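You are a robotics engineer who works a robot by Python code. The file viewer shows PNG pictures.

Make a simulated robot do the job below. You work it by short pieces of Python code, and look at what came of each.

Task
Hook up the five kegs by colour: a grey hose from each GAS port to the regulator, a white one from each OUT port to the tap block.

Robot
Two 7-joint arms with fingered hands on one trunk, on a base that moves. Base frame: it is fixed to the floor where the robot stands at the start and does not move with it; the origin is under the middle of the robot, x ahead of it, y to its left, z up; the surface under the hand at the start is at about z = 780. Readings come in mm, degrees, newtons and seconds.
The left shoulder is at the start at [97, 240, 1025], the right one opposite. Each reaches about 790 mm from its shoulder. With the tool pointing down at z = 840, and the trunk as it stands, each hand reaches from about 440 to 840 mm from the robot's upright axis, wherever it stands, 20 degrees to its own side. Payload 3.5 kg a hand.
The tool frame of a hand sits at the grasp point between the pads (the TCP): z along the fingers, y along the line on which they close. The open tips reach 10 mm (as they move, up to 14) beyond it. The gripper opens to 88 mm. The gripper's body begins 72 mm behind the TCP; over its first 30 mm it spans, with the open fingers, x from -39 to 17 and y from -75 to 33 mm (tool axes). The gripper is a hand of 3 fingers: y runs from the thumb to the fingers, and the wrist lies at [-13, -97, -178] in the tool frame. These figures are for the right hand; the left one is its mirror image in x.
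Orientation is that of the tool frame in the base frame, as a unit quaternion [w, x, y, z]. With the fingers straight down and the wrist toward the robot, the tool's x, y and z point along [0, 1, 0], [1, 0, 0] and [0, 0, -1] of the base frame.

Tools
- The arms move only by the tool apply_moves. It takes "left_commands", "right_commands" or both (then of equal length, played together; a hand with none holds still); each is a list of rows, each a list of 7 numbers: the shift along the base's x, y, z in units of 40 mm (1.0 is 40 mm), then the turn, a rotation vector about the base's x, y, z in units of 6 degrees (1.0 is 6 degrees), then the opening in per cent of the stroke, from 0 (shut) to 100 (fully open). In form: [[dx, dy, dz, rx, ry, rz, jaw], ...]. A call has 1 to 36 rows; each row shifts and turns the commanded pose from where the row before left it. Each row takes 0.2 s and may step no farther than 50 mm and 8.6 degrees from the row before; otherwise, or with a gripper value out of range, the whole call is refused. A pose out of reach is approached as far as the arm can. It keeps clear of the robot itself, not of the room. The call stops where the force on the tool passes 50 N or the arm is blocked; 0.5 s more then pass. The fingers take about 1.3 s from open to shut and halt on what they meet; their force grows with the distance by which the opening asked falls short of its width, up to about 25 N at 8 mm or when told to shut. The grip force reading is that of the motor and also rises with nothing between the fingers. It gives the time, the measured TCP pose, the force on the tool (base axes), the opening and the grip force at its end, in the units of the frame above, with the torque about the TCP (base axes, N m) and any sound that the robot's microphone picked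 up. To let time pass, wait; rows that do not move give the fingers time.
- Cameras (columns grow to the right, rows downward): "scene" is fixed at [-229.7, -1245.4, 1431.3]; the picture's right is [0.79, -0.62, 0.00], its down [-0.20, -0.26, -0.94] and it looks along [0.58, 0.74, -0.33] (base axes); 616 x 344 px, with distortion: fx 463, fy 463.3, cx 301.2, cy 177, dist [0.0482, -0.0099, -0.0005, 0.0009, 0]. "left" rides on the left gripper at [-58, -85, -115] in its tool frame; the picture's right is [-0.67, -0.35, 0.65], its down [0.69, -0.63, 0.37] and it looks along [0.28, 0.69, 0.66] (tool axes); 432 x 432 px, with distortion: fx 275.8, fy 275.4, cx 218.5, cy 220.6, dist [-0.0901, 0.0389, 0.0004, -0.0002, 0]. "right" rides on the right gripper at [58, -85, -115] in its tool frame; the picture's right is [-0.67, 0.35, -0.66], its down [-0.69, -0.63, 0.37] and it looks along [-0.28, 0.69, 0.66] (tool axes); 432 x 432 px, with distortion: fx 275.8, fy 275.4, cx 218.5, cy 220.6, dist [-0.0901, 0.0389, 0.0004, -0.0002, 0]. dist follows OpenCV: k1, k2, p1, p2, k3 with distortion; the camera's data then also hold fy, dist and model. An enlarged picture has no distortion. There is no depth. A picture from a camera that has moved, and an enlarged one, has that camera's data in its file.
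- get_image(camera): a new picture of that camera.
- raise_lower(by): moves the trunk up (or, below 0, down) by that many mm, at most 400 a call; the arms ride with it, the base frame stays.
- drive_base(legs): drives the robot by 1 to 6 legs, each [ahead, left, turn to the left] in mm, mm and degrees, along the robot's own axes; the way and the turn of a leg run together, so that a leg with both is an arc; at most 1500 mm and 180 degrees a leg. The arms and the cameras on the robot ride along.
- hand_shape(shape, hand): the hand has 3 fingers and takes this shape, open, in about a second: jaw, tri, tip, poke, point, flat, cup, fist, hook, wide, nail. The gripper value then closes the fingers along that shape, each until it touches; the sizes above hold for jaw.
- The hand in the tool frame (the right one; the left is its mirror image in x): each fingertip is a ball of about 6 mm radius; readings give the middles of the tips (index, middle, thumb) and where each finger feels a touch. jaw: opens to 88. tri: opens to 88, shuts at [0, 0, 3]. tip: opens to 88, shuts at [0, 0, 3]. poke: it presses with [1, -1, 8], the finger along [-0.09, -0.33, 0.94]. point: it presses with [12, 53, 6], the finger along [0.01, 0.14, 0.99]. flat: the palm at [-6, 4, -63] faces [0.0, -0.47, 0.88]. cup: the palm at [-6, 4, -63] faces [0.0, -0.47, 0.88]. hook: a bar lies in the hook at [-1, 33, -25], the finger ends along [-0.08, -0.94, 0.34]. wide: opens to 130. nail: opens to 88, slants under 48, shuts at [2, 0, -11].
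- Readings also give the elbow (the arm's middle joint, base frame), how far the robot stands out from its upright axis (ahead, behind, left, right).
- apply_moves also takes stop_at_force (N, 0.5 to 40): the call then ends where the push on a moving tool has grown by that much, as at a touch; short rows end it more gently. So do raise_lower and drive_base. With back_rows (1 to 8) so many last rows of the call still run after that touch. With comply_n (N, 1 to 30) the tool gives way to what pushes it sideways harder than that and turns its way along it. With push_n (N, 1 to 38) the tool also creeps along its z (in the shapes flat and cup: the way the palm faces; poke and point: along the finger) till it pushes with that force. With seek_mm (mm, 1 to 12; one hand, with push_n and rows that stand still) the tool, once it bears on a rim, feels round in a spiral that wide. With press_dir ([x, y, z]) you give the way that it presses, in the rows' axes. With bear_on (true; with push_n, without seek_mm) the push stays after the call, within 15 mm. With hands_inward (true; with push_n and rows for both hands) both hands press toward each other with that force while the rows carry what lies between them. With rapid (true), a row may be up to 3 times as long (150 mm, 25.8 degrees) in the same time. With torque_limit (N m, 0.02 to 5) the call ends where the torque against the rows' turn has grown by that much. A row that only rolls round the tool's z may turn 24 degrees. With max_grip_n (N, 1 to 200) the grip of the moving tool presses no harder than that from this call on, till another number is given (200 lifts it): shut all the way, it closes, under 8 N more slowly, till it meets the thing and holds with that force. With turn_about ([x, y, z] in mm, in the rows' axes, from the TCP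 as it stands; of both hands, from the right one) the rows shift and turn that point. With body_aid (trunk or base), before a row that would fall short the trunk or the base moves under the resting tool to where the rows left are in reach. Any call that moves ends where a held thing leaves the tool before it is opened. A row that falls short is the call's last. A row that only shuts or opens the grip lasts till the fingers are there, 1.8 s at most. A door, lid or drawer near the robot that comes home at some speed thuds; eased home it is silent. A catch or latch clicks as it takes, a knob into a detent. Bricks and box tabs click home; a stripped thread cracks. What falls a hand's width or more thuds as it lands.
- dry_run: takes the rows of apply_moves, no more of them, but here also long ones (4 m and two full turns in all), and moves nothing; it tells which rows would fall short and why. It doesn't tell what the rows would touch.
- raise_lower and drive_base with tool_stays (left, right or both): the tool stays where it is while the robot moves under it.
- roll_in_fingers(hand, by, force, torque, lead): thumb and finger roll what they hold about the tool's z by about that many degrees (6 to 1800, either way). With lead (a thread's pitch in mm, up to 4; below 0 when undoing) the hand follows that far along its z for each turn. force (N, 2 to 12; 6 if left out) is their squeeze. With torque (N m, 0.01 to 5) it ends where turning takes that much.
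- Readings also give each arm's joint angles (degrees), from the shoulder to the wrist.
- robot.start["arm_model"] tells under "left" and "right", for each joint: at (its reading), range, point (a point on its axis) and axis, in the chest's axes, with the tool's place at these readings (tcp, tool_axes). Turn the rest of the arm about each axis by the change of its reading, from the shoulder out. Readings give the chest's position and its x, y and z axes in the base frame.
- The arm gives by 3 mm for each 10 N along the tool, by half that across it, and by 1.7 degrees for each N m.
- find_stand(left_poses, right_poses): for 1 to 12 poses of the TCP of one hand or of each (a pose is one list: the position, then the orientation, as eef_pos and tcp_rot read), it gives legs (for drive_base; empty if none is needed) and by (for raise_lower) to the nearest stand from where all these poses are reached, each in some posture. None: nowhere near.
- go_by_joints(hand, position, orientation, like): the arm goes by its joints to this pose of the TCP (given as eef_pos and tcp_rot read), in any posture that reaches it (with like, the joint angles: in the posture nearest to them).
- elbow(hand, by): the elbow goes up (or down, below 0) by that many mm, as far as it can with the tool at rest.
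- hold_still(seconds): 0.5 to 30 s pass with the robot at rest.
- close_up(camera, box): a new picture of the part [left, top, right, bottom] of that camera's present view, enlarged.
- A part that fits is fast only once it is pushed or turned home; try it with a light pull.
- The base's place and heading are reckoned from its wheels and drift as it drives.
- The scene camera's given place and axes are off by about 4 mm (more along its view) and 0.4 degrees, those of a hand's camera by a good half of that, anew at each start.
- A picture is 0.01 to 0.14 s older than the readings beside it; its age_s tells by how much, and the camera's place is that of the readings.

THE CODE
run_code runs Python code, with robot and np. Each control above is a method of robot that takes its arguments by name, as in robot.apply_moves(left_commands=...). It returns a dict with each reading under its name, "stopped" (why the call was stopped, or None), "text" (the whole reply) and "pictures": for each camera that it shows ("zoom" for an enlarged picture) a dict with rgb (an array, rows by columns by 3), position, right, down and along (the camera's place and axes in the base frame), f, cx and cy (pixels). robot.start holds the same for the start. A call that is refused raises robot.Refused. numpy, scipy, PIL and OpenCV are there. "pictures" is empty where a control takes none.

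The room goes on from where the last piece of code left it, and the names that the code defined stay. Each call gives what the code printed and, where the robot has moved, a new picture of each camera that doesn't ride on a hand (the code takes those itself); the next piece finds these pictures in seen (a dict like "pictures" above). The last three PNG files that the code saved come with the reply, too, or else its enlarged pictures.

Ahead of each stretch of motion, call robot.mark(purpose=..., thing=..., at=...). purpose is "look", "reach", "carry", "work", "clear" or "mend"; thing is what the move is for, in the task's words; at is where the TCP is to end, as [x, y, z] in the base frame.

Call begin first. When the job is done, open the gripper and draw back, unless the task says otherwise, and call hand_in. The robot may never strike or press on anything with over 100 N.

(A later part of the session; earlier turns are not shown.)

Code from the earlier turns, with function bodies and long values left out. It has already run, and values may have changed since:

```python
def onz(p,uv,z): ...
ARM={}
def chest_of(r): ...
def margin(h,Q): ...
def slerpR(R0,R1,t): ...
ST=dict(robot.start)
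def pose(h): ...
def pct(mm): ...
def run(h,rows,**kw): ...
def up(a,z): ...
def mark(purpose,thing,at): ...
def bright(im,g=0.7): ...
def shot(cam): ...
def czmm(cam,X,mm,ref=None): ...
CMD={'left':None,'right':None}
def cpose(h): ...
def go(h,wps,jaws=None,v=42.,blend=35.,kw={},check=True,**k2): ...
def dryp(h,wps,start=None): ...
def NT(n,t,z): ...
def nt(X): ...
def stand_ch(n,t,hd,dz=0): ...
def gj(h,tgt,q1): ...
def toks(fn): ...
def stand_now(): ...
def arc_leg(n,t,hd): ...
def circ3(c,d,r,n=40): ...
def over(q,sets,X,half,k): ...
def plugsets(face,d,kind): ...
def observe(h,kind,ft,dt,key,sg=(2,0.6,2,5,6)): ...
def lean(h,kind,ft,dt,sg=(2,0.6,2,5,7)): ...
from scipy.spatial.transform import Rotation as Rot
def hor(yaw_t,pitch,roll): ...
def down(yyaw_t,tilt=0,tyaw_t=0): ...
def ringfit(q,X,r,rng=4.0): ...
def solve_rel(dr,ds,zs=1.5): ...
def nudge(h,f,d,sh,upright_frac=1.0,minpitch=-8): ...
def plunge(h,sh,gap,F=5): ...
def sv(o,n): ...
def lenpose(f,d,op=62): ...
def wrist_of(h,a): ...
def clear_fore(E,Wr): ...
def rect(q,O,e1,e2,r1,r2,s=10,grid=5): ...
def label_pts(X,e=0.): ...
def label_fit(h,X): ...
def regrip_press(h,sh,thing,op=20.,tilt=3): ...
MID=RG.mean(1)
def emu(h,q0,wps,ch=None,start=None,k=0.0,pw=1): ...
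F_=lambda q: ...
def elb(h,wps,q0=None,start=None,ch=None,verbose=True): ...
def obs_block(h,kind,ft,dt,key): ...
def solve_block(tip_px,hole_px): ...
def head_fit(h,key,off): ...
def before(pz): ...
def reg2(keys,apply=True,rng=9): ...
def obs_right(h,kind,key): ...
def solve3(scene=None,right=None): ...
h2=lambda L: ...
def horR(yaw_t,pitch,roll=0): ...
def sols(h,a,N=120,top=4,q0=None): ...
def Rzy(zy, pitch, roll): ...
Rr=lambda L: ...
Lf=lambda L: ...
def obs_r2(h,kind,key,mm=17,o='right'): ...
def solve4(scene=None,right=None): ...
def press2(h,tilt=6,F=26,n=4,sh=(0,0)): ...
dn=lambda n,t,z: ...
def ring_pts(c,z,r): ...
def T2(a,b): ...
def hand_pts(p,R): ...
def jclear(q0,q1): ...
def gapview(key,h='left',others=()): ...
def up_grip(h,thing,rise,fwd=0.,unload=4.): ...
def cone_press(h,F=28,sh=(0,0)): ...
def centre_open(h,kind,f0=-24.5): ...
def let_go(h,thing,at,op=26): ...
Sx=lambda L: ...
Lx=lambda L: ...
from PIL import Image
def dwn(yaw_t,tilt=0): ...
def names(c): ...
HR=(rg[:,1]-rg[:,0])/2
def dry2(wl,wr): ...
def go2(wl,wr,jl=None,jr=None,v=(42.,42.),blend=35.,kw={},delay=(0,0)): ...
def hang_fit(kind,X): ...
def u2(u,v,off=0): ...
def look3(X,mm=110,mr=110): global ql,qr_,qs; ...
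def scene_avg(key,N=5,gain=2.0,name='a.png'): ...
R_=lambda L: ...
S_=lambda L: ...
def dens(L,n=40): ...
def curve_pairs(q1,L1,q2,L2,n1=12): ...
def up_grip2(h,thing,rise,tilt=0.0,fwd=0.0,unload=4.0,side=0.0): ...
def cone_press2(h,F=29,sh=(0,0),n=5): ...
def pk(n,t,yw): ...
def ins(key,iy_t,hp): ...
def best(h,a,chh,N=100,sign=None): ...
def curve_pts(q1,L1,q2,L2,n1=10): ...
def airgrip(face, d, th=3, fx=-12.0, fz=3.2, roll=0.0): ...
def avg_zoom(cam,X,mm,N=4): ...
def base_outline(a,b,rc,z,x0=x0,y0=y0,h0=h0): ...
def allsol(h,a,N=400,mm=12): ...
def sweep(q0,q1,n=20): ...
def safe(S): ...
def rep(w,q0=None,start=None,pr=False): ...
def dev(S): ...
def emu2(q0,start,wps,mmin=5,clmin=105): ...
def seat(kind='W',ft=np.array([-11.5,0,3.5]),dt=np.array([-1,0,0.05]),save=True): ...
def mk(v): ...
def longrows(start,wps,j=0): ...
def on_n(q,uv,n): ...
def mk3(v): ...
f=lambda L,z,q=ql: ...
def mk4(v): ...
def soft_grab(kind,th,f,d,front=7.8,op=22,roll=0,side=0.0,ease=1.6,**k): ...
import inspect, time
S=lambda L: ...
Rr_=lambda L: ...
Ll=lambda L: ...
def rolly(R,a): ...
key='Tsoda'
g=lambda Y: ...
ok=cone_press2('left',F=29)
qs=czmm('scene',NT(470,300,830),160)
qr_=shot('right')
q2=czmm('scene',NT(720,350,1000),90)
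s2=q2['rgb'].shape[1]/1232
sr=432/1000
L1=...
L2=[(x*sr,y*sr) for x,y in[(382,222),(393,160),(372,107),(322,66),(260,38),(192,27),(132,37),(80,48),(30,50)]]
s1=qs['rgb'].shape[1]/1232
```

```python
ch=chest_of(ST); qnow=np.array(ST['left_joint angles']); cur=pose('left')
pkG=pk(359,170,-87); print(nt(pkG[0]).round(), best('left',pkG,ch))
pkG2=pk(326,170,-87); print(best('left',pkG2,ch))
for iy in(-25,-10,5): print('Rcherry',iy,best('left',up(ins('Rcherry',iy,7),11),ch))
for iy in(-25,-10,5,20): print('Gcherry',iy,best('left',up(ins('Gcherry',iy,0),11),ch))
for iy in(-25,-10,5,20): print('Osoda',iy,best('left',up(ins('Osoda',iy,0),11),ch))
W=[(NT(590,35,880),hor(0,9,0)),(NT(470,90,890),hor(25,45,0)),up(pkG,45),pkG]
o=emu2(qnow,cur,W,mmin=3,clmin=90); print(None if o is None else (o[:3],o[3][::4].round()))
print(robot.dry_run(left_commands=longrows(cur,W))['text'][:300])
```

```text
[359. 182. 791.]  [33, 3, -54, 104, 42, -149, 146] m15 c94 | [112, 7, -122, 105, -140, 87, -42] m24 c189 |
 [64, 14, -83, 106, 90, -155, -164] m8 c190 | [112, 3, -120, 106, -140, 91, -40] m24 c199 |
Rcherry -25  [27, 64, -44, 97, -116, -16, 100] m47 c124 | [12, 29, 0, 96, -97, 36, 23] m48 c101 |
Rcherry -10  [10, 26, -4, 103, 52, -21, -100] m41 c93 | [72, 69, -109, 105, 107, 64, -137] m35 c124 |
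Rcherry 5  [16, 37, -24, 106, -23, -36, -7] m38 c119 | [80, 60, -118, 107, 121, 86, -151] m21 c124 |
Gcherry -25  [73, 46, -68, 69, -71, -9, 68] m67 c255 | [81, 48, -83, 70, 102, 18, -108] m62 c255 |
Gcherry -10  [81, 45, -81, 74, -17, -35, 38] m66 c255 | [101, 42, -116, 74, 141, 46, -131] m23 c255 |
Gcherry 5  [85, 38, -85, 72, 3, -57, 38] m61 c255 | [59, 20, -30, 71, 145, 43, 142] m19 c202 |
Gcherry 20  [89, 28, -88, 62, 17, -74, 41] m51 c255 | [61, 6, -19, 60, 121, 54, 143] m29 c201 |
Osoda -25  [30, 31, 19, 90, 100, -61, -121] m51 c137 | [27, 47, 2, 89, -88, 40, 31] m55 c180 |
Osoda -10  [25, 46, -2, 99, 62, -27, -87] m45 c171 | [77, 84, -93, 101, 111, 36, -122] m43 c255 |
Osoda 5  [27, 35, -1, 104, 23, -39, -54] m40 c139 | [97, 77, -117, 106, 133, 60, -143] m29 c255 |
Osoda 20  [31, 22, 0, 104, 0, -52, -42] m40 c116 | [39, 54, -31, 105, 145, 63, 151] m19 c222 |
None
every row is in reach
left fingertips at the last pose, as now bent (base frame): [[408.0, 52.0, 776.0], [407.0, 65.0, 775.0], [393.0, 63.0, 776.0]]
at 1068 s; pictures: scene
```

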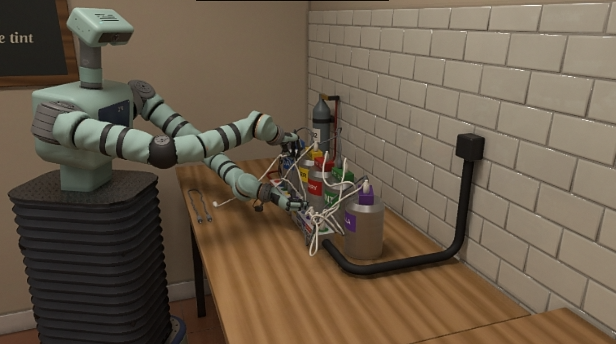

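```python
print(stand_now(), ch[0].round(), ch[1].round(3).tolist()); c2=stand_ch(14.8,372.4,-28.1,90); print(c2[0].round(),c2[1].round(3).tolist())
print(ARM['left'] if isinstance(ARM,dict) and False else '', MID, HR)
print(ST['stands out'], ST['trunk travel left (down, up)'])
def ch_at(n,t,hd):
    s,h0=stand_now(); Rz=Rot.from_euler('z',hd-h0,degrees=True).as_matrix()
    return (NT(n,t,0)+Rz@(ch[0]-NT(s[0],s[1],0)),Rz@ch[1])
pkb=pk(396,313,91)
for st in[(14.8,372.4,-28.1),(15,250,-28),(0,150,-15),(0,50,0),(-20,120,0),(10,180,-35)]:
    c_=ch_at(*st); print(st)
    print('  G4a',best('left',pkG,c_)); print('  Rch',best('left',up(ins('Rcherry',-10,7),11),c_)); print('  Gch',best('left',up(ins('Gcherry',0,0),11),c_)); print('  b  ',best('left',pkb,c_)); print('  Oso',best('left',up(ins('Osoda',0,0),11),c_))
```

```text
(array([ 14.77, 372.15,   0.  ]), -28.1) [ 140.  341. 1146.] [[0.677, 0.729, 0.098], [-0.722, 0.684, -0.104], [-0.143, 0.0, 0.99]]
[ 173.  306. 1126.] [[0.657, 0.728, 0.197], [-0.697, 0.686, -0.209], [-0.288, 0.0, 0.958]]
 [52. 62.  0. 73.  0.  0.  0.] [118.  85. 147.  71. 164. 164. 172.]
[739.0, 241.0, 305.0, 312.0] [-222.0, 232.0]
(14.8, 372.4, -28.1)
  G4a  [33, 3, -54, 104, 42, -149, 146] m15 c94 | [112, 7, -122, 104, -140, 87, -42] m24 c189 |
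  Rch  [10, 26, -4, 103, 52, -21, -100] m41 c93 | [72, 69, -109, 105, 107, 64, -137] m35 c124 |
  Gch  [84, 40, -83, 73, -3, -50, 36] m63 c255 | [64, 31, -46, 73, 151, 42, 157] m13 c239 |
  b    [51, 36, -51, 90, 136, -122, -52] m28 c185 | [59, 42, -64, 91, -111, 107, 51] m53 c185 |
  Oso  [26, 37, 1, 103, 35, -36, -66] m41 c142 | [92, 80, -111, 105, 127, 53, -138] m34 c255 |
(15, 250, -28)
  G4a  [108, 18, -129, 129, 79, -97, -152] m15 c189 | [68, 36, -95, 130, 149, 144, -95] m14 c189 |
  Rch  [1, 62, -17, 104, -106, -11, 82] m40 c124 | [-2, 49, -4, 104, -62, 8, 19] m40 c124 |
  Gch  [40, 29, -13, 93, 13, -38, -47] m51 c153 | [104, 57, -123, 94, 141, 61, -140] m23 c255 |
  b    [51, 63, -65, 107, 137, -101, -71] m27 c185 | [38, 55, -46, 107, -124, 120, 40] m37 c185 |
  Oso  [10, 65, 0, 104, 33, -13, -49] m40 c232 | [22, 89, -32, 104, 119, 24, -133] m39 c255 |
(0, 150, -15)
  G4a  [-4, 3, -32, 133, 6, -110, 76] m11 c176 | [10, 22, -43, 134, 117, 126, -161] m10 c147 |
  Rch  [40, 76, -68, 89, -107, -37, 116] m55 c124 | [13, 39, 2, 87, -76, 38, 9] m57 c124 |
  Gch  [51, 38, -31, 84, 17, -24, -42] m60 c206 | [94, 55, -106, 85, 132, 42, -134] m32 c255 |
  b    [56, 60, -68, 99, 142, -113, -79] m22 c185 | [53, 59, -63, 99, -116, 117, 25] m45 c185 |
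  Oso  [56, 82, -65, 86, -101, -22, 114] m58 c255 | [28, 53, -2, 84, -88, 27, 40] m60 c201 |
(0, 50, 0)
  G4a  [-4, 0, -22, 133, 16, -100, 50] m11 c183 | [11, 29, -38, 134, 140, 109, -162] m10 c180 |
  Rch  [42, 9, 45, 63, 98, -95, -142] m30 c124 | [56, 61, -76, 63, 19, 48, -53] m61 c124 |
  Gch  [76, 43, -71, 70, -61, -11, 60] m66 c255 | [85, 45, -88, 70, 107, 21, -112] m57 c255 |
  b    [64, 52, -72, 85, 146, -126, -88] m18 c185 | [76, 54, -91, 85, -103, 110, 9] m54 c185 |
  Oso  [56, 20, 36, 56, 91, -76, -138] m34 c202 | [79, 63, -91, 56, 35, 41, -46] m54 c255 |
(-20, 120, 0)
  G4a  [5, -2, -32, 123, 11, -105, 64] m21 c180 | [28, 26, -53, 125, 137, 118, -151] m19 c167 |
  Rch  [72, 55, -101, 65, -105, -48, 135] m37 c124 | [63, 55, -84, 65, 34, 41, -61] m63 c124 |
  Gch  [88, 32, -88, 57, -59, -19, 76] m55 c255 | [88, 32, -88, 57, 112, 19, -114] m52 c255 |
  b    [65, 40, -67, 77, 147, -133, -78] m17 c185 | [81, 42, -95, 77, -97, 108, 13] m52 c185 |
  Oso  [56, 21, 17, 56, 94, -58, -138] m34 c200 | [81, 56, -89, 57, 42, 32, -50] m55 c255 |
(10, 180, -35)
  G4a  [-17, 5, -28, 142, -1, -112, 87] m2 c174 | [-17, 5, -28, 142, 106, 112, -166] m2 c174 |
  Rch  [-22, 76, -9, 102, -109, -33, 108] m42 c124 | [-23, 68, -2, 102, 40, 25, -76] m42 c124 |
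  Gch  [24, 38, 2, 105, 26, -38, -56] m39 c142 | [92, 82, -112, 107, 131, 57, -143] m29 c255 |
  b    [22, 78, -42, 116, 136, -102, -77] m28 c185 | [9, 63, -19, 115, -132, 128, 28] m29 c185 |
  Oso  [-15, 63, 24, 101, 111, -11, -127] m43 c242 | [-15, 63, 24, 101, -74, 11, 47] m43 c242 |
at 1068 s; pictures: none, as the robot has not moved
```

```python
rng=np.random.default_rng(1)
Q,E=allsol('left',pkG,N=500,mm=8); print(len(Q))
idx=np.argsort(Q[:,2]+1000*(Q[:,5]>0))
hovR=lambda iy: up(ins('Rcherry',iy,7),11)
def carry(iy,y1=70,p1=70,y2=25,p2=30):
    h_=hovR(iy)
    return [up(pkG,25),(NT(400,230,860),hor(y1,p1,0)),(NT(500,320,885),hor(y2,p2,0)),(h_[0]-45*h_[1][:,2]+[0,0,12],h_[1]),h_]
t0=time.time()
for i in idx[::max(1,len(idx)//22)]:
    o=emu2(Q[i],pkG,carry(-8),mmin=2,clmin=80)
    print(Q[i].round().astype(int),'m%.0f'%margin('left',Q[i][None])[0],nt(E[i]).round(),None if o is None else ('m %.0f c %.0f step %.0f'%o[:3],o[3][-1,:7].round()))
print(time.time()-t0)
```

```text
123
[  42    9  -61  105   60 -156  164] m8 [331. 467. 897.] ('m 2 c 93 step 10', array([  70.,   69., -106.,  105.,  -35.,  -65.,   75.]))
[  40    7  -59  105   56 -155  160] m9 [320. 468. 890.] ('m 2 c 93 step 8', array([  70.,   69., -106.,  105.,  -35.,  -65.,   75.]))
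[  39    7  -58  105   54 -154  158] m10 [315. 469. 887.] ('m 2 c 93 step 8', array([  70.,   69., -106.,  105.,  -35.,  -65.,   75.]))
[  37    5  -56  104   50 -152  154] m12 [304. 469. 881.] ('m 2 c 93 step 7', array([  70.,   69., -106.,  105.,  -35.,  -64.,   75.]))
[  35    4  -55  104   45 -150  149] m14 [292. 469. 876.] ('m 2 c 93 step 8', array([  70.,   69., -106.,  105.,  -36.,  -64.,   75.]))
[  32    2  -53  104   40 -148  144] m16 [280. 469. 871.] ('m 2 c 93 step 7', array([  70.,   69., -106.,  105.,  -35.,  -65.,   75.]))
[ 114    5 -124  104 -137   83  -39] m23 [ 375.  312. 1200.] None
[ 112    7 -122  105 -140   87  -42] m24 [ 384.  318. 1191.] None
[ 109    8 -120  105 -143   90  -44] m21 [ 393.  325. 1182.] None
[ 108    9 -119  105 -145   92  -46] m19 [ 397.  329. 1177.] None
[ 104   11 -115  105 -151   98  -51] m13 [ 410.  342. 1159.] None
[  69   18  -84  105  153  142 -105] m11 [ 420.  430. 1003.] ('m 2 c 124 step 6', array([  90.,   60., -135.,  105.,  110.,   82., -133.]))
[  66   18  -82  105  148  144 -109] m16 [416. 435. 992.] ('m 2 c 124 step 6', array([  90.,   59., -136.,  105.,  110.,   82., -133.]))
[  63   17  -79  105  143  147 -115] m17 [409. 441. 979.] ('m 4 c 124 step 6', array([  88.,   61., -133.,  105.,  109.,   80., -134.]))
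[  60   16  -77  105  136  150 -121] m14 [401. 446. 965.] ('m 4 c 124 step 6', array([  83.,   64., -124.,  105.,  109.,   75., -136.]))
[  58   16  -75  105  133  152 -125] m12 [395. 449. 957.] ('m 2 c 124 step 6', array([  82.,   65., -122.,  105.,  109.,   74., -136.]))
[  57   15  -74  105  130  152 -127] m12 [392. 451. 952.] ('m 2 c 124 step 6', array([  82.,   65., -122.,  105.,  109.,   74., -136.]))
[  56   15  -73  105  128  154 -130] m10 [387. 453. 946.] ('m 2 c 124 step 6', array([  82.,   65., -122.,  105.,  109.,   73., -136.]))
[  53   14  -71  105  123  155 -134] m9 [379. 456. 937.] ('m 2 c 124 step 8', array([  82.,   65., -122.,  105.,  109.,   73., -136.]))
[  52   14  -69  105  121  156 -136] m8 [374. 458. 932.] ('m 2 c 124 step 9', array([  82.,   65., -122.,  105.,  109.,   73., -136.]))
[  41    8  -60  105  106  155 -151] m9 [327. 468. 894.] None
[  39    7  -58  105  104  154 -153] m10 [316. 469. 888.] None
[  37    6  -57  104  102  153 -154] m11 [306. 469. 882.] None
[  36    5  -56  104  101  152 -155] m12 [301. 469. 880.] None
[  34    3  -54  104  100  149 -156] m15 [287. 469. 874.] None
1.390632152557373
at 1068 s; pictures: none, as the robot has not moved
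```

```python
ch_now=ch
def carryG(iy,pkx):
    h_=up(ins('Gcherry',iy,0),11)
    return [up(pkx,25),(NT(400,190,880),hor(65,65,0)),(NT(560,170,1000),hor(20,20,0)),(h_[0]-45*h_[1][:,2]+[0,0,12],h_[1]),h_]
def ch_at(n,t,hd):
    s,h0=stand_now(); Rz=Rot.from_euler('z',hd-h0,degrees=True).as_matrix()
    return (NT(n,t,0)+Rz@(ch_now[0]-NT(s[0],s[1],0)),Rz@ch_now[1])
res=[]; t0=time.time()
for st in [(n_,t_,h_) for n_ in(-90,-30) for t_ in(130,210,290) for h_ in(-20,-5,10)]:
    ch=ch_at(*st)
    Q,E=allsol('left',pkG,N=120,mm=10)
    k=np.flatnonzero((Q[:,5]<0)&(np.abs(Q[:,4])<100)) if len(Q) else []
    if len(k)==0: print(st,'none'); continue
    k=k[np.argsort(Q[k,2])][::max(1,len(k)//4)]
    b_=None
    for i in k:
        o=emu2(Q[i],pkG,carry(-8),mmin=8,clmin=95)
        if o is not None and (b_ is None or o[0]>b_[0]): b_=(o[0],o[1],o[2],Q[i].round(),o[3][-1,:7].round())
    print(st,None if b_ is None else ('m %.0f c %.0f s %.0f'%b_[:3],b_[3],b_[4]))
ch=ch_now; print(time.time()-t0)
```

```text
(-90, 130, -20) ('m 13 c 124 s 9', array([   6.,   14.,  -19.,  127.,   23., -111.,   81.]), array([ 23.,  53., -13.,  66., -37.,  36., -15.]))
(-90, 130, -5) ('m 25 c 124 s 12', array([  27.,   22.,  -40.,  116.,   34., -111.,   96.]), array([ 49.,  39., -30.,  45., -41.,  43., -20.]))
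(-90, 130, 10) None
(-90, 210, -20) ('m 18 c 124 s 35', array([  24.,   21.,  -37.,  118.,   33., -123.,  110.]), array([  44.,   66.,  -60.,   73., -117.,  -28.,  123.]))
(-90, 210, -5) ('m 32 c 124 s 15', array([  35.,   12.,  -47.,  105.,   32., -115.,  103.]), array([ 48.,  28., -20.,  51., -62.,  36.,  -7.]))
(-90, 210, 10) None
(-90, 290, -20) ('m 24 c 124 s 30', array([  27.,    4.,  -36.,  105.,   21., -121.,  103.]), array([  47.,   57.,  -57.,   74., -106.,  -19.,  101.]))
(-90, 290, -5) ('m 32 c 124 s 21', array([  55.,    9.,  -64.,   91.,   45., -114.,  124.]), array([  73.,   36.,  -92.,   51., -101.,  -32.,  121.]))
(-90, 290, 10) None
(-30, 130, -20) none
(-30, 130, -5) ('m 14 c 124 s 9', array([   8.,    6.,  -33.,  125.,   16., -110.,   76.]), array([ 37.,  48., -33.,  70., -31.,  29., -17.]))
(-30, 130, 10) ('m 26 c 124 s 12', array([  31.,   14.,  -53.,  114.,   32., -111.,   94.]), array([ 56.,  28., -41.,  46., -41.,  41., -20.]))
(-30, 210, -20) ('m 9 c 120 s 25', array([   6.,    2.,  -33.,  125.,    9., -117.,   87.]), array([ 14.,  41.,  -3.,  89., -77.,  24.,  19.]))
(-30, 210, -5) ('m 20 c 124 s 19', array([  21.,    4.,  -45.,  114.,   20., -119.,   96.]), array([ 35.,  33., -21.,  74., -71.,  26.,  11.]))
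(-30, 210, 10) ('m 33 c 124 s 14', array([  71.,   14.,  -86.,  104.,   56., -108.,  137.]), array([  82.,   28., -111.,   51.,  -93.,  -43.,  130.]))
(-30, 290, -20) ('m 14 c 108 s 12', array([  24.,    4.,  -44.,  112.,   23., -130.,  114.]), array([ 53.,  67., -77.,  91., -67., -35.,  79.]))
(-30, 290, -5) ('m 24 c 124 s 12', array([  50.,    7.,  -67.,  100.,   47., -127.,  133.]), array([  77.,   45., -103.,   74.,  -68.,  -40.,   95.]))
(-30, 290, 10) ('m 22 c 124 s 12', array([  75.,   -1.,  -87.,   88.,   58., -106.,  137.]), array([  87.,   18., -117.,   49.,  -77.,  -42.,  121.]))
5.370335817337036
at 1068 s; pictures: none, as the robot has not moved
```

```python
for st in[(-60,240,-3),(-50,260,-3),(-60,220,0),(-45,230,3)]:
    ch=ch_at(*st); print(st)
    Q,E=allsol('left',pkG,N=200,mm=10); k=np.flatnonzero((Q[:,5]<0)&(np.abs(Q[:,4])<100)); k=k[np.argsort(Q[k,2])][::max(1,len(k)//5)]
    for i in k:
        o=emu2(Q[i],pkG,carry(-8),mmin=5,clmin=95); o2=emu2(Q[i],pkG,carryG(0,pkG),mmin=5,clmin=95)
        print('  ',Q[i].round().astype(int),nt(E[i]).round(),None if o is None else ('m %.0f c %.0f s %.0f'%o[:3],o[3][-1,:7].round()),None if o2 is None else 'G m %.0f s %.0f'%(o2[0],o2[2]))
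    print('  b  ',best('left',pkb,ch)); print('  Oso',best('left',up(ins('Osoda',0,0),11),ch))
ch=ch_now
```

```text
(-60, 240, -3)
   [ 100   16 -113  104   68  -86  162] [ 318.  410. 1149.] None None
   [  88   20 -101  104   65  -98  155] [ 316.  448. 1093.] ('m 14 c 124 s 10', array([  90.,   36., -133.,   61.,  -59.,  -57.,  124.])) None
   [  73   22  -87  104   61 -109  146] [ 296.  476. 1028.] ('m 24 c 124 s 10', array([  82.,   41., -115.,   62.,  -75.,  -47.,  118.])) None
   [  55   18  -70  104   50 -119  131] [244. 485. 948.] ('m 30 c 124 s 16', array([ 73.,  44., -95.,  62., -95., -35., 117.])) None
   [  44   12  -59  104   40 -120  119] [200. 475. 907.] ('m 30 c 124 s 24', array([  68.,   44.,  -84.,   62., -108.,  -29.,  119.])) None
   [  34    5  -50  103   28 -118  105] [153. 452. 877.] ('m 26 c 124 s 26', array([ 43.,  23., -18.,  61., -78.,  32.,   6.])) None
  b    [70, 20, -62, 54, 146, -139, -74] m18 c185 | [82, 23, -89, 54, -101, 116, 10] m46 c185 |
  Oso  [90, 43, -105, 50, -91, -30, 129] m42 c255 | [84, 44, -88, 50, 57, 23, -59] m48 c255 |
(-50, 260, -3)
   [  99   13 -111  102   70  -89  162] [ 324.  416. 1139.] None None
   [  87   17 -100  102   67 -101  156] [ 323.  449. 1087.] ('m 13 c 124 s 9', array([  91.,   35., -134.,   65.,  -53.,  -58.,  120.])) None
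   [  72   17  -85  102   61 -113  147] [ 299.  478. 1015.] ('m 24 c 124 s 10', array([  84.,   40., -116.,   65.,  -69.,  -47.,  112.])) None
   [  55   14  -70  102   50 -121  133] [250. 485. 944.] ('m 30 c 124 s 14', array([ 75.,  43., -99.,  66., -85., -36., 109.])) None
   [  45    9  -61  102   41 -122  122] [211. 477. 908.] ('m 30 c 124 s 19', array([ 70.,  43., -89.,  66., -95., -30., 109.])) None
   [  36    2  -53  101   28 -120  108] [164. 458. 879.] ('m 23 c 124 s 35', array([  65.,   43.,  -78.,   66., -108.,  -24.,  112.])) None
  b    [69, 17, -59, 55, 144, -141, -70] m20 c185 | [82, 21, -87, 55, -103, 116, 13] m44 c185 |
  Oso  [86, 44, -92, 55, -95, -22, 117] m53 c255 | [86, 44, -92, 55, 74, 22, -74] m53 c255 |
(-60, 220, 0)
   [ 103   15 -117  105   66  -81  161] [ 307.  399. 1164.] None None
   [  88   21 -102  105   63  -96  153] [ 305.  449. 1097.] ('m 16 c 124 s 11', array([  88.,   34., -131.,   56.,  -65.,  -56.,  129.])) None
   [  73   22  -87  105   59 -107  143] [ 282.  477. 1028.] ('m 28 c 124 s 11', array([  81.,   39., -113.,   56.,  -84.,  -46.,  125.])) None
   [  52   17  -67  105   47 -117  125] [219. 482. 936.] ('m 31 c 124 s 24', array([  72.,   41.,  -91.,   57., -109.,  -34.,  127.])) None
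   [  43   12  -59  105   39 -118  115] [183. 470. 903.] ('m 31 c 124 s 39', array([  70.,   41.,  -87.,   57., -114.,  -32.,  128.])) None
   [  31    2  -47  104   23 -114   96] [122. 434. 868.] ('m 23 c 124 s 13', array([ 48.,  26., -29.,  56., -58.,  30.,  -4.])) None
  b    [72, 18, -63, 51, 146, -140, -77] m18 c185 | [83, 21, -91, 51, -102, 118, 6] m44 c185 |
  Oso  [90, 38, -105, 42, -102, -32, 141] m31 c255 | [86, 39, -92, 42, 48, 28, -50] m40 c255 |
(-45, 230, 3)
   [ 106    9 -117  103   68  -80  162] [ 306.  396. 1166.] None None
   [  96   14 -108  103   66  -90  157] [ 310.  430. 1125.] ('m 5 c 124 s 10', array([  93.,   27., -142.,   57.,  -53.,  -62.,  130.])) None
   [  74   17  -88  103   59 -108  143] [ 284.  478. 1024.] ('m 28 c 124 s 11', array([  83.,   35., -115.,   58.,  -80.,  -46.,  122.])) None
   [  57   14  -73  103   50 -116  130] [238. 485. 953.] ('m 32 c 124 s 17', array([ 76.,  37., -98.,  58., -98., -36., 122.])) None
   [  46    9  -63  103   40 -118  118] [194. 474. 910.] ('m 31 c 124 s 28', array([  71.,   37.,  -87.,   58., -112.,  -31.,  125.])) None
  b    [72, 13, -62, 50, 145, -142, -75] m19 c185 | [82, 16, -87, 50, -108, 121, 6] m39 c185 |
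  Oso  [91, 35, -103, 44, -100, -30, 137] m35 c255 | [86, 36, -88, 44, 46, 24, -50] m42 c255 |
at 1068 s; pictures: none, as the robot has not moved
```

```python
NEW=(-40,265,-3)
s0,h0=stand_now()
def to_old(a,new=NEW):
    Rz=Rot.from_euler('z',h0-new[2],degrees=True).as_matrix()
    return (NT(s0[0],s0[1],0)+Rz@(a[0]-NT(new[0],new[1],0)),Rz@a[1])
hv0=to_old(up(pkG,75)); print(nt(hv0[0]).round())
cur=pose('left'); qnow=np.array(ST['left_joint angles']); ch=ch_now
start=up(cur,14)
res=[]
for k in range(150):
    v=[rng.uniform(430,500),rng.uniform(40,110),rng.uniform(885,920),rng.uniform(10,50),rng.uniform(20,60)]
    W=[(NT(585,35,880),hor(0,9,0)),(NT(*v[:3]),hor(v[3],v[4],0)),hv0]
    o=emu2(qnow,start,W,mmin=8,clmin=95)
    if o is not None: res.append((o[0],o[1],o[2],np.round(v),o[3][-1,:7].round(),W))
res.sort(key=lambda r:-r[0]); print(len(res))
for r_ in res[:3]+res[len(res)//2:len(res)//2+2]: print(np.round(r_[:3]),r_[3],r_[4])
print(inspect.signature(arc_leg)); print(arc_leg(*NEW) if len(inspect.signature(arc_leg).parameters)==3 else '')
```

```text
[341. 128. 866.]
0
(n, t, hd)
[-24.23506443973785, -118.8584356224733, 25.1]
at 1068 s; pictures: none, as the robot has not moved
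```

```python
W=[(NT(585,35,880),hor(0,9,0)),(NT(470,80,900),hor(30,40,0)),hv0]
for k_,pw in((0,1),(1,1),(3,3)):
    o=emu('left',qnow,W,ch=ch,start=start,k=k_,pw=pw); print(k_,pw,margin('left',o[:,:7]).min().round(),o[:,10].min().round())
    for r_ in list(o[::6])+[o[-1]]: print('   ',r_[:7].round(),nt(r_[7:10]).round(),r_[10:].round())
```

```text
0 1 2.0 139.0
    [ 62.   7. -52.  52. -29. -44.  16.] [381. 403. 973.] [139.   0.]
    [ 54.   3. -48.  67. -23. -60.  13.] [352. 411. 939.] [152.   0.]
    [ 49.  -4. -40.  74. -18. -76.  12.] [314. 396. 923.] [143.   0.]
    [ 45. -14. -32.  78. -17. -90.  16.] [271. 374. 918.] [140.   0.]
    [  42.  -21.  -28.   82.  -15. -101.   24.] [239. 361. 918.] [149.   0.]
    [  39.  -21.  -30.   87.   -8. -109.   38.] [229. 368. 910.] [146.   0.]
    [  35.  -21.  -32.   94.   -2. -116.   52.] [217. 377. 901.] [144.   0.]
    [  30.  -21.  -34.  100.    2. -120.   65.] [200. 390. 890.] [145.   0.]
    [  23.  -21.  -37.  107.    5. -122.   77.] [177. 407. 879.] [154.   0.]
    [  22.  -21.  -37.  108.    6. -122.   79.] [173. 410. 877.] [156.   0.]
1 1 2.0 138.0
    [ 62.   7. -52.  52. -29. -43.  16.] [381. 403. 972.] [139.   0.]
    [ 53.   3. -47.  67. -24. -60.  12.] [351. 411. 938.] [152.   0.]
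    [ 48.  -5. -39.  74. -18. -76.  12.] [312. 396. 922.] [142.   0.]
    [ 45. -14. -32.  78. -17. -90.  15.] [269. 374. 917.] [140.   0.]
    [  42.  -21.  -28.   82.  -15. -101.   23.] [238. 360. 918.] [150.   0.]
    [  39.  -21.  -30.   87.   -8. -109.   38.] [229. 367. 910.] [146.   0.]
    [  35.  -21.  -32.   94.   -2. -116.   52.] [216. 377. 901.] [144.   0.]
    [  30.  -21.  -34.  100.    2. -120.   65.] [200. 390. 890.] [146.   0.]
    [  23.  -21.  -37.  107.    5. -122.   77.] [177. 407. 879.] [154.   0.]
    [  21.  -21.  -37.  108.    5. -122.   78.] [173. 410. 877.] [157.   0.]
3 3 2.0 139.0
    [ 62.   7. -52.  52. -29. -44.  16.] [381. 403. 973.] [139.   0.]
    [ 54.   4. -48.  67. -23. -60.  13.] [353. 412. 939.] [152.   0.]
    [ 49.  -4. -41.  74. -17. -77.  13.] [318. 397. 924.] [144.   0.]
    [ 46. -12. -34.  78. -14. -92.  18.] [279. 376. 919.] [140.   0.]
    [  43.  -20.  -29.   82.  -13. -102.   25.] [244. 362. 919.] [148.   0.]
    [  39.  -20.  -31.   88.   -7. -110.   39.] [232. 368. 910.] [145.   0.]
    [  35.  -20.  -33.   94.   -1. -117.   53.] [220. 378. 901.] [143.   0.]
    [  30.  -21.  -34.  100.    2. -120.   65.] [200. 390. 890.] [146.   0.]
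    [  23.  -21.  -37.  107.    5. -122.   77.] [178. 407. 879.] [153.   0.]
    [  22.  -21.  -37.  108.    6. -122.   79.] [174. 410. 877.] [155.   0.]
at 1068 s; pictures: none, as the robot has not moved
```

```python
ret=(NT(560,36,892),hor(2,14,0))
o=emu2(qnow,start,[(NT(600,34,879),hor(0,9,0)),ret],mmin=5,clmin=90); qr0=o[3][-1,:7]; print(qr0.round())
Q,E=allsol('left',hv0,N=400,mm=12); like=np.array([58,14,-72,104,50,-115,130]); qt=Q[np.argmin(np.linalg.norm(Q-like,axis=1))]; print(qt.round())
S_w=sweep(qr0,qt,12); print(S_w.round())
```

```text
[ 53.   3. -47.  71. -18. -62.   8.]
[  55.   10.  -60.  110.   65. -143.  140.]
[[ 560.   36.  892.  387.  127.  947.  352.  412.  938.  431.  117.  864.]
 [ 546.   41.  885.  377.  128.  957.  353.  413.  939.  408.  109.  869.]
 [ 529.   46.  879.  366.  129.  967.  355.  415.  939.  386.  103.  877.]
 [ 510.   51.  873.  355.  131.  976.  357.  416.  940.  364.   97.  887.]
 [ 490.   56.  867.  344.  134.  985.  359.  418.  940.  344.   93.  899.]
 [ 469.   62.  863.  333.  138.  993.  361.  419.  941.  325.   90.  911.]
 [ 448.   69.  860.  321.  143. 1001.  363.  421.  942.  308.   89.  923.]
 [ 427.   77.  858.  310.  148. 1008.  365.  422.  942.  293.   90.  934.]
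 [ 407.   86.  858.  298.  154. 1015.  367.  424.  943.  280.   92.  945.]
 [ 388.   96.  858.  287.  161. 1022.  368.  426.  944.  268.   96.  955.]
 [ 371.  107.  860.  276.  169. 1028.  370.  427.  944.  257.  100.  965.]
 [ 355.  117.  862.  265.  178. 1034.  372.  429.  945.  248.  106.  973.]
 [ 341.  128.  866.  254.  187. 1039.  374.  431.  946.  239.  113.  981.]]
at 1068 s; pictures: none, as the robot has not moved
```

```python
let_go('left','white soda hose',ret[0],op=22)
r=go('left',[(NT(600,34,879),hor(0,9,0)),ret],jaws=[pct(23),pct(23)],v=36,blend=20)
mark('reach','grey cherry hose',pkG[0])
r=gj('left',hv0,qt)
qs=czmm('scene',NT(560,150,850),200); Image.fromarray(bright(qs['rgb'])).resize((1232,692),Image.LANCZOS).save('a.png')
gapview('Tsoda',h='right'); 
import shutil; shutil.copy('a.png','b.png'); Image.fromarray(bright(qs['rgb'])).resize((1232,692),Image.LANCZOS).save('a.png')
```

```text
t 1069.6  l p [627.6, -176.2, 864.4] F [1.2, 0.3, 0.3] w 22.8 gf 0.1 q [62, 7, -52, 50, -29, -41, 17] ez 976
   | stops so far: 1
t 1071.0  l p [542.0, -144.2, 891.5] F [-0.3, 0.8, 0.0] w 23.0 gf 0.0 q [52, 3, -46, 74, -18, -63, 7] ez 934
   | stops so far: 1
   err [-0.2  0.3 -0.5] ang 0.23 rows 4
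t 1073.4  l p [362.9, 13.1, 866.7] F [0.3, -0.5, 0.1] w 23.0 gf 0.1 q [62, 13, -66, 111, 72, -143, 148] ez 968
   | stops so far: 1
at 1073 s; pictures: scene, b.png, a.png
```

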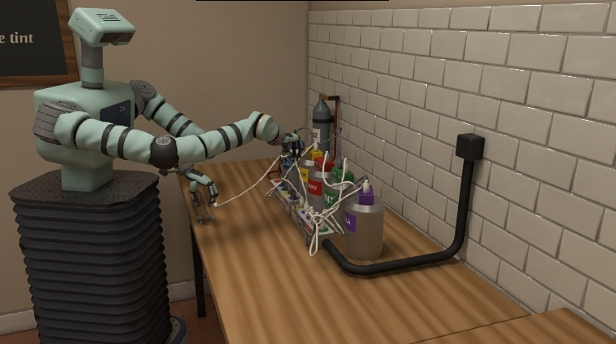

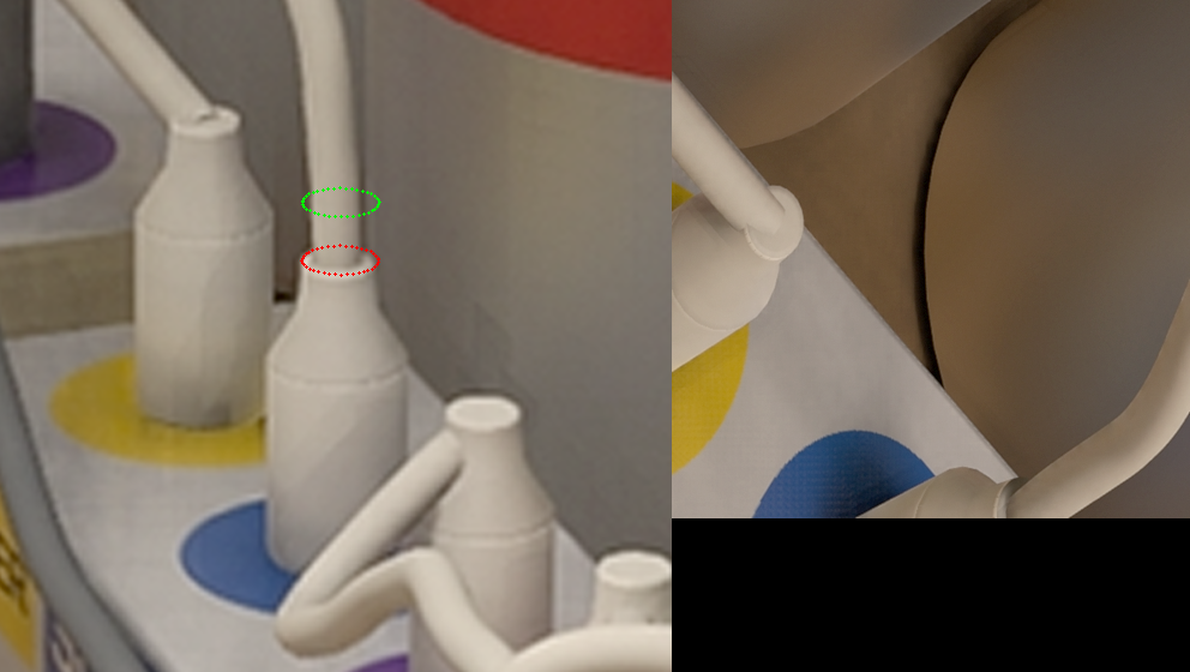

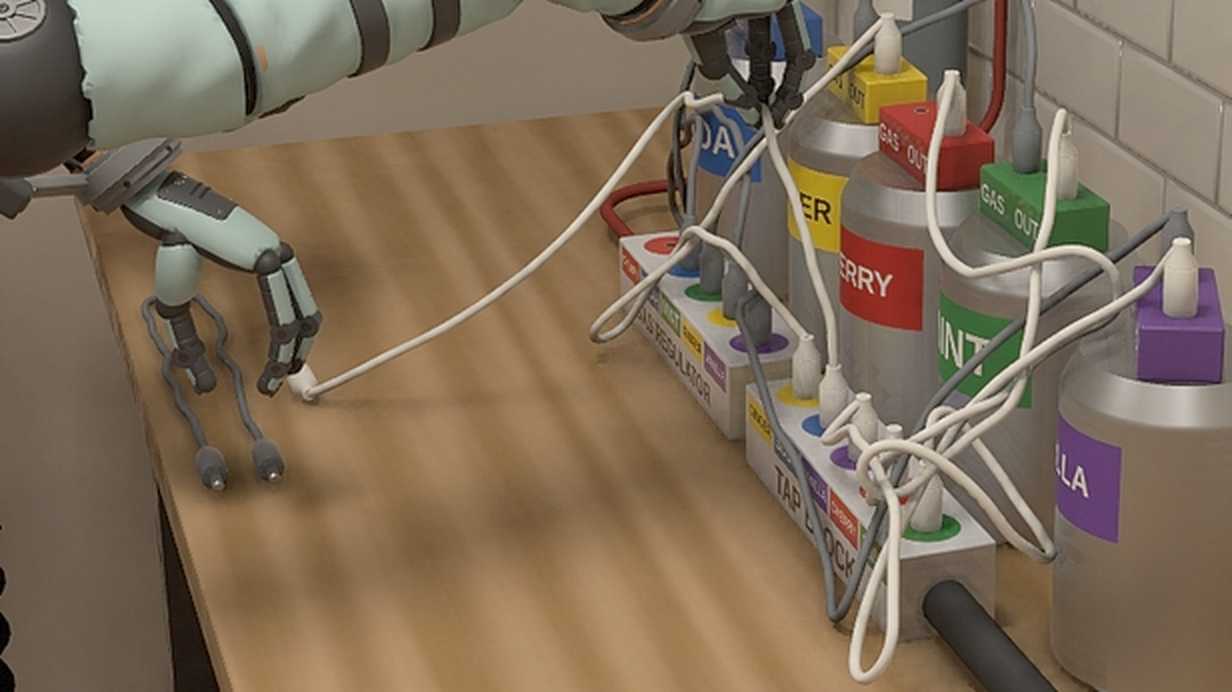

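```python
Rpark=horR(-27,45)
W=[(NT(590,70,965),slerpR(cpose('right')[1],Rpark,0.45)),(NT(545,5,852),Rpark)]
ok=dryp('right',W+[(NT(500,-20,900),Rpark),(NT(430,-90,1020),Rpark)]); elb('right',W)
```

```text
v 42 14 every row is in reach
right fingertips at the last pose, as now bent (base frame): [[382.0, -218.0, 1012.0], [389.0, -228.0, 1024.0], [378.0, -227.0, 1018.0]]
  end [ 57.  36. -48.  79.  75. -41. -55.] elbow [115. -83. 997.] min clear 207 min ez 997 err 0.1 margin 44
  end [ 59.  37. -51.  79.  75. -39. -54.] elbow [ 116.  -87. 1006.] min clear 207 min ez 1006 err 0.1 margin 44
  end [ 59.  38. -52.  79.  76. -38. -54.] elbow [ 117.  -89. 1008.] min clear 207 min ez 1008 err 0.1 margin 44
  end [ 60.  38. -54.  79.  76. -37. -53.] elbow [ 118.  -91. 1012.] min clear 207 min ez 1012 err 0.1 margin 44
at 1073 s; pictures: scene
```

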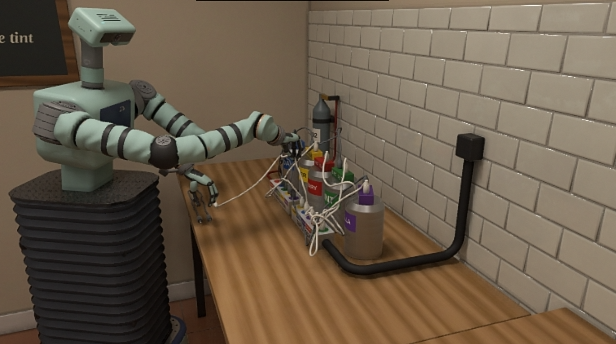

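```python
mark('carry','white soda hose',W[-1][0])
r=go('right',W,v=30,blend=30)
mark('clear','white soda hose',NT(430,-90,1020))
r=run('right',[[0,0,0,0,0,0,pct(24)]]); CMD['right']=None
r=go('right',[(NT(515,10,888),Rpark)],jaws=[pct(24)],v=24,kw=dict(stop_at_force=3))
qs=czmm('scene',NT(540,120,830),200); Image.fromarray(bright(qs['rgb'])).resize((1232,692),Image.LANCZOS).save('a.png')
```

```text
t 1076.6  r p [519.6, -167.2, 852.9] F [0.5, 0.6, 0.2] w 0.0 gf 20.1 q [60, 39, -54, 80, 74, -38, -51] ez 1012
   | stops so far: 1
   err [1.5 1.9 0.9] ang 0.37 rows 14
t 1077.8  r p [519.6, -167.2, 852.9] F [0.3, -0.5, 0.6] w 24.5 gf 0.0 q [60, 39, -54, 80, 74, -38, -50] ez 1016
   | stops so far: 1
t 1080.9  r p [491.7, -154.6, 885.3] F [-0.6, -0.3, 0.3] w 24.6 gf 0.2 q [59, 45, -52, 92, 72, -43, -41] ez 1024
   | stops so far: 1
   err [ 0.4  0.2 -2.7] ang 0.29 rows 2
at 1081 s; pictures: scene, a.png
```

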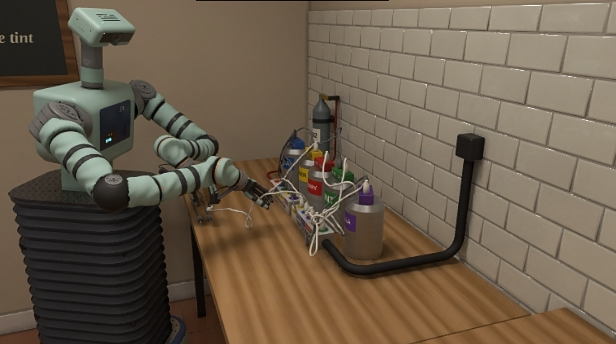

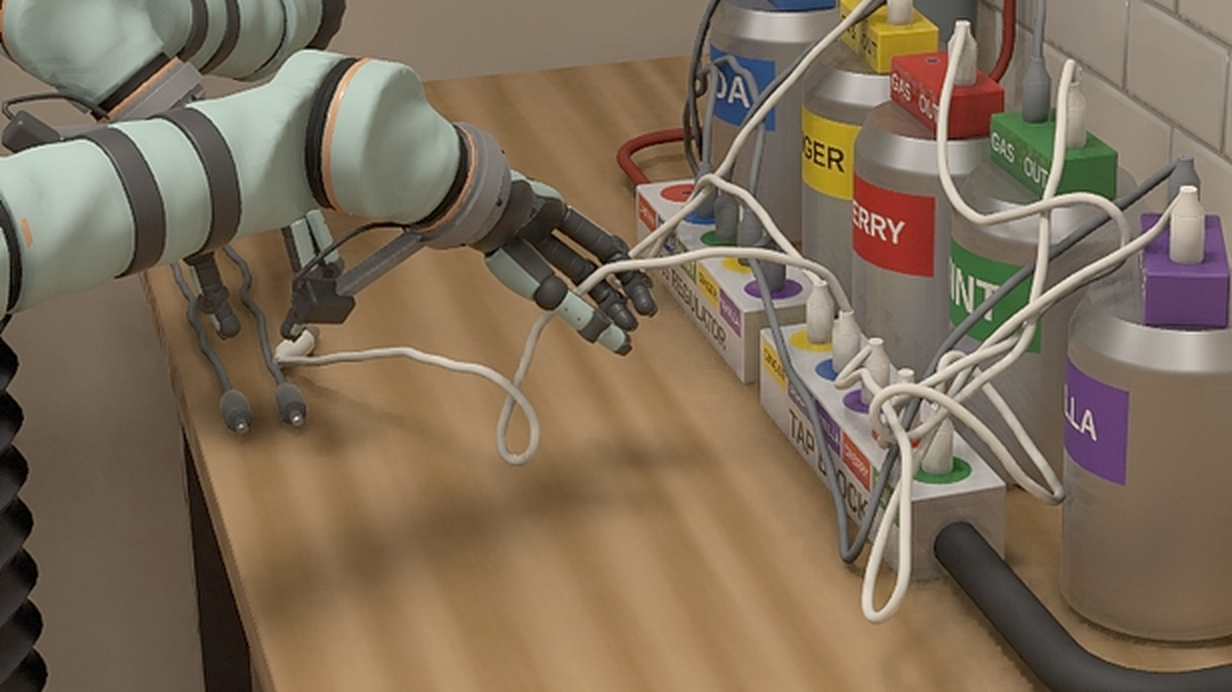

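```python
p,R=cpose('right')
r=go('right',[(p-55*R[:,2]+[0,0,8],R)],jaws=[pct(30)],v=24,kw=dict(stop_at_force=3))
look3(NT(500,100,830),180,160)
```

```text
t 1083.8 stopped in row 4 (right hand): the force on the tool changed by as much as was asked; the commanded pose now lies on the row's line, as far along as the tool got r p [471.9, -135.4, 922.0] F [1.6, -0.4, -0.6] w 29.8 gf 0.1 q [59, 50, -50, 103, 70, -48, -31] ez 1040
   | stops so far: 1
   err [  7.8  -8.4 -12.9] ang 0.29 rows 4
at 1084 s; pictures: scene, a.png, b.png
```

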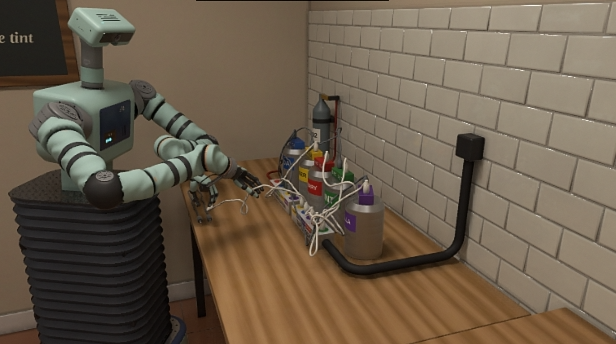

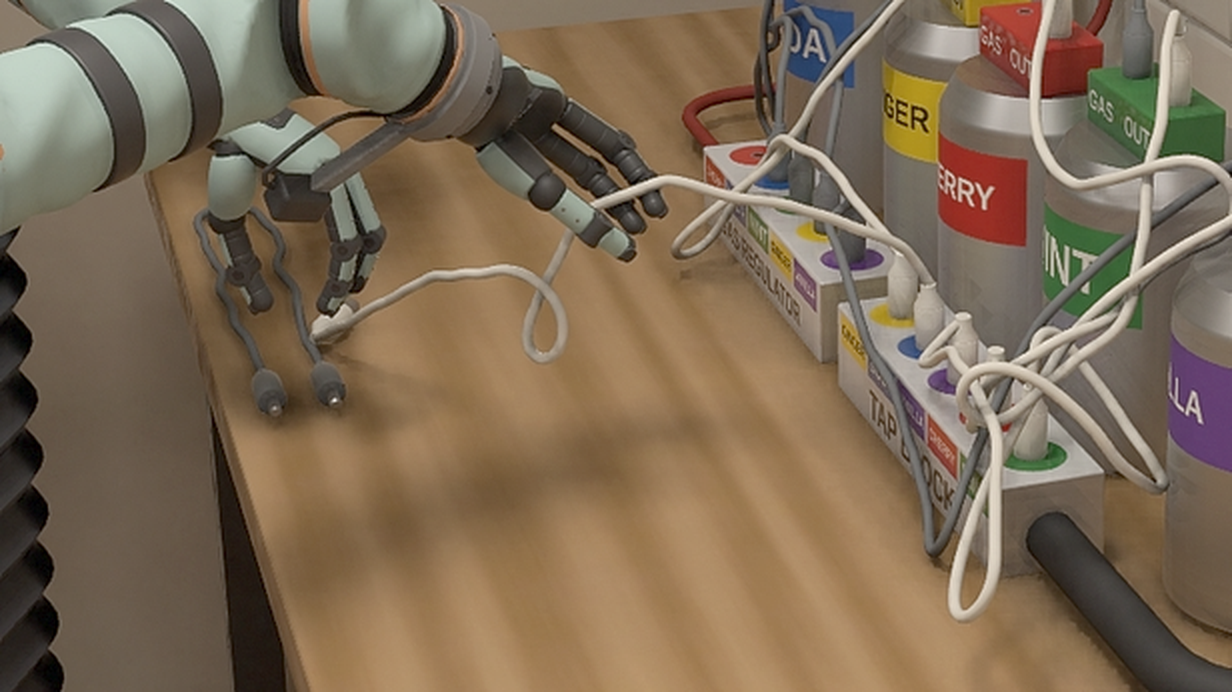

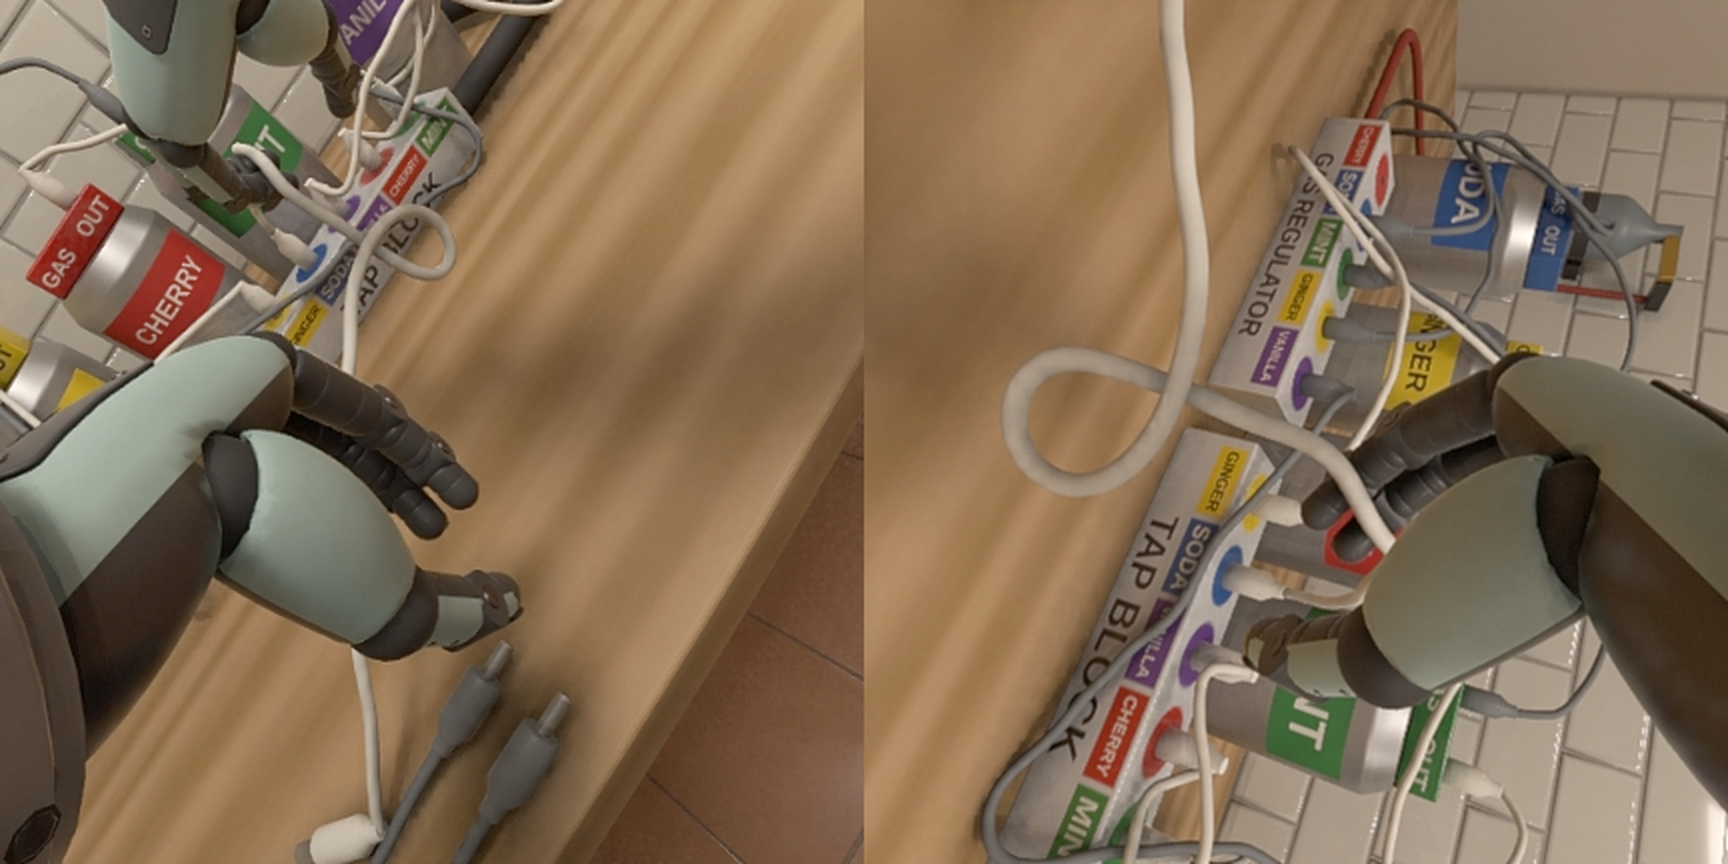

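```python
CMD['right']=None; p,R=pose('right')
W=[(p+dn(22,14,-28),horR(-27,78))]
mark('mend','white soda hose off the fingers',W[0][0])
r=go('right',W,jaws=[pct(70)],v=30)
look3(NT(500,100,830),180,160)
```

```text
t 1085.7  r p [496.1, -128.1, 895.3] F [-0.1, -0.1, 0.4] w 70.6 gf 0.0 q [73, 38, -56, 71, 114, -71, -38] ez 1071
   | stops so far: 1
   err [-1.1  1.   1.3] ang 0.41 rows 8
at 1086 s; pictures: scene, a.png, b.png
```

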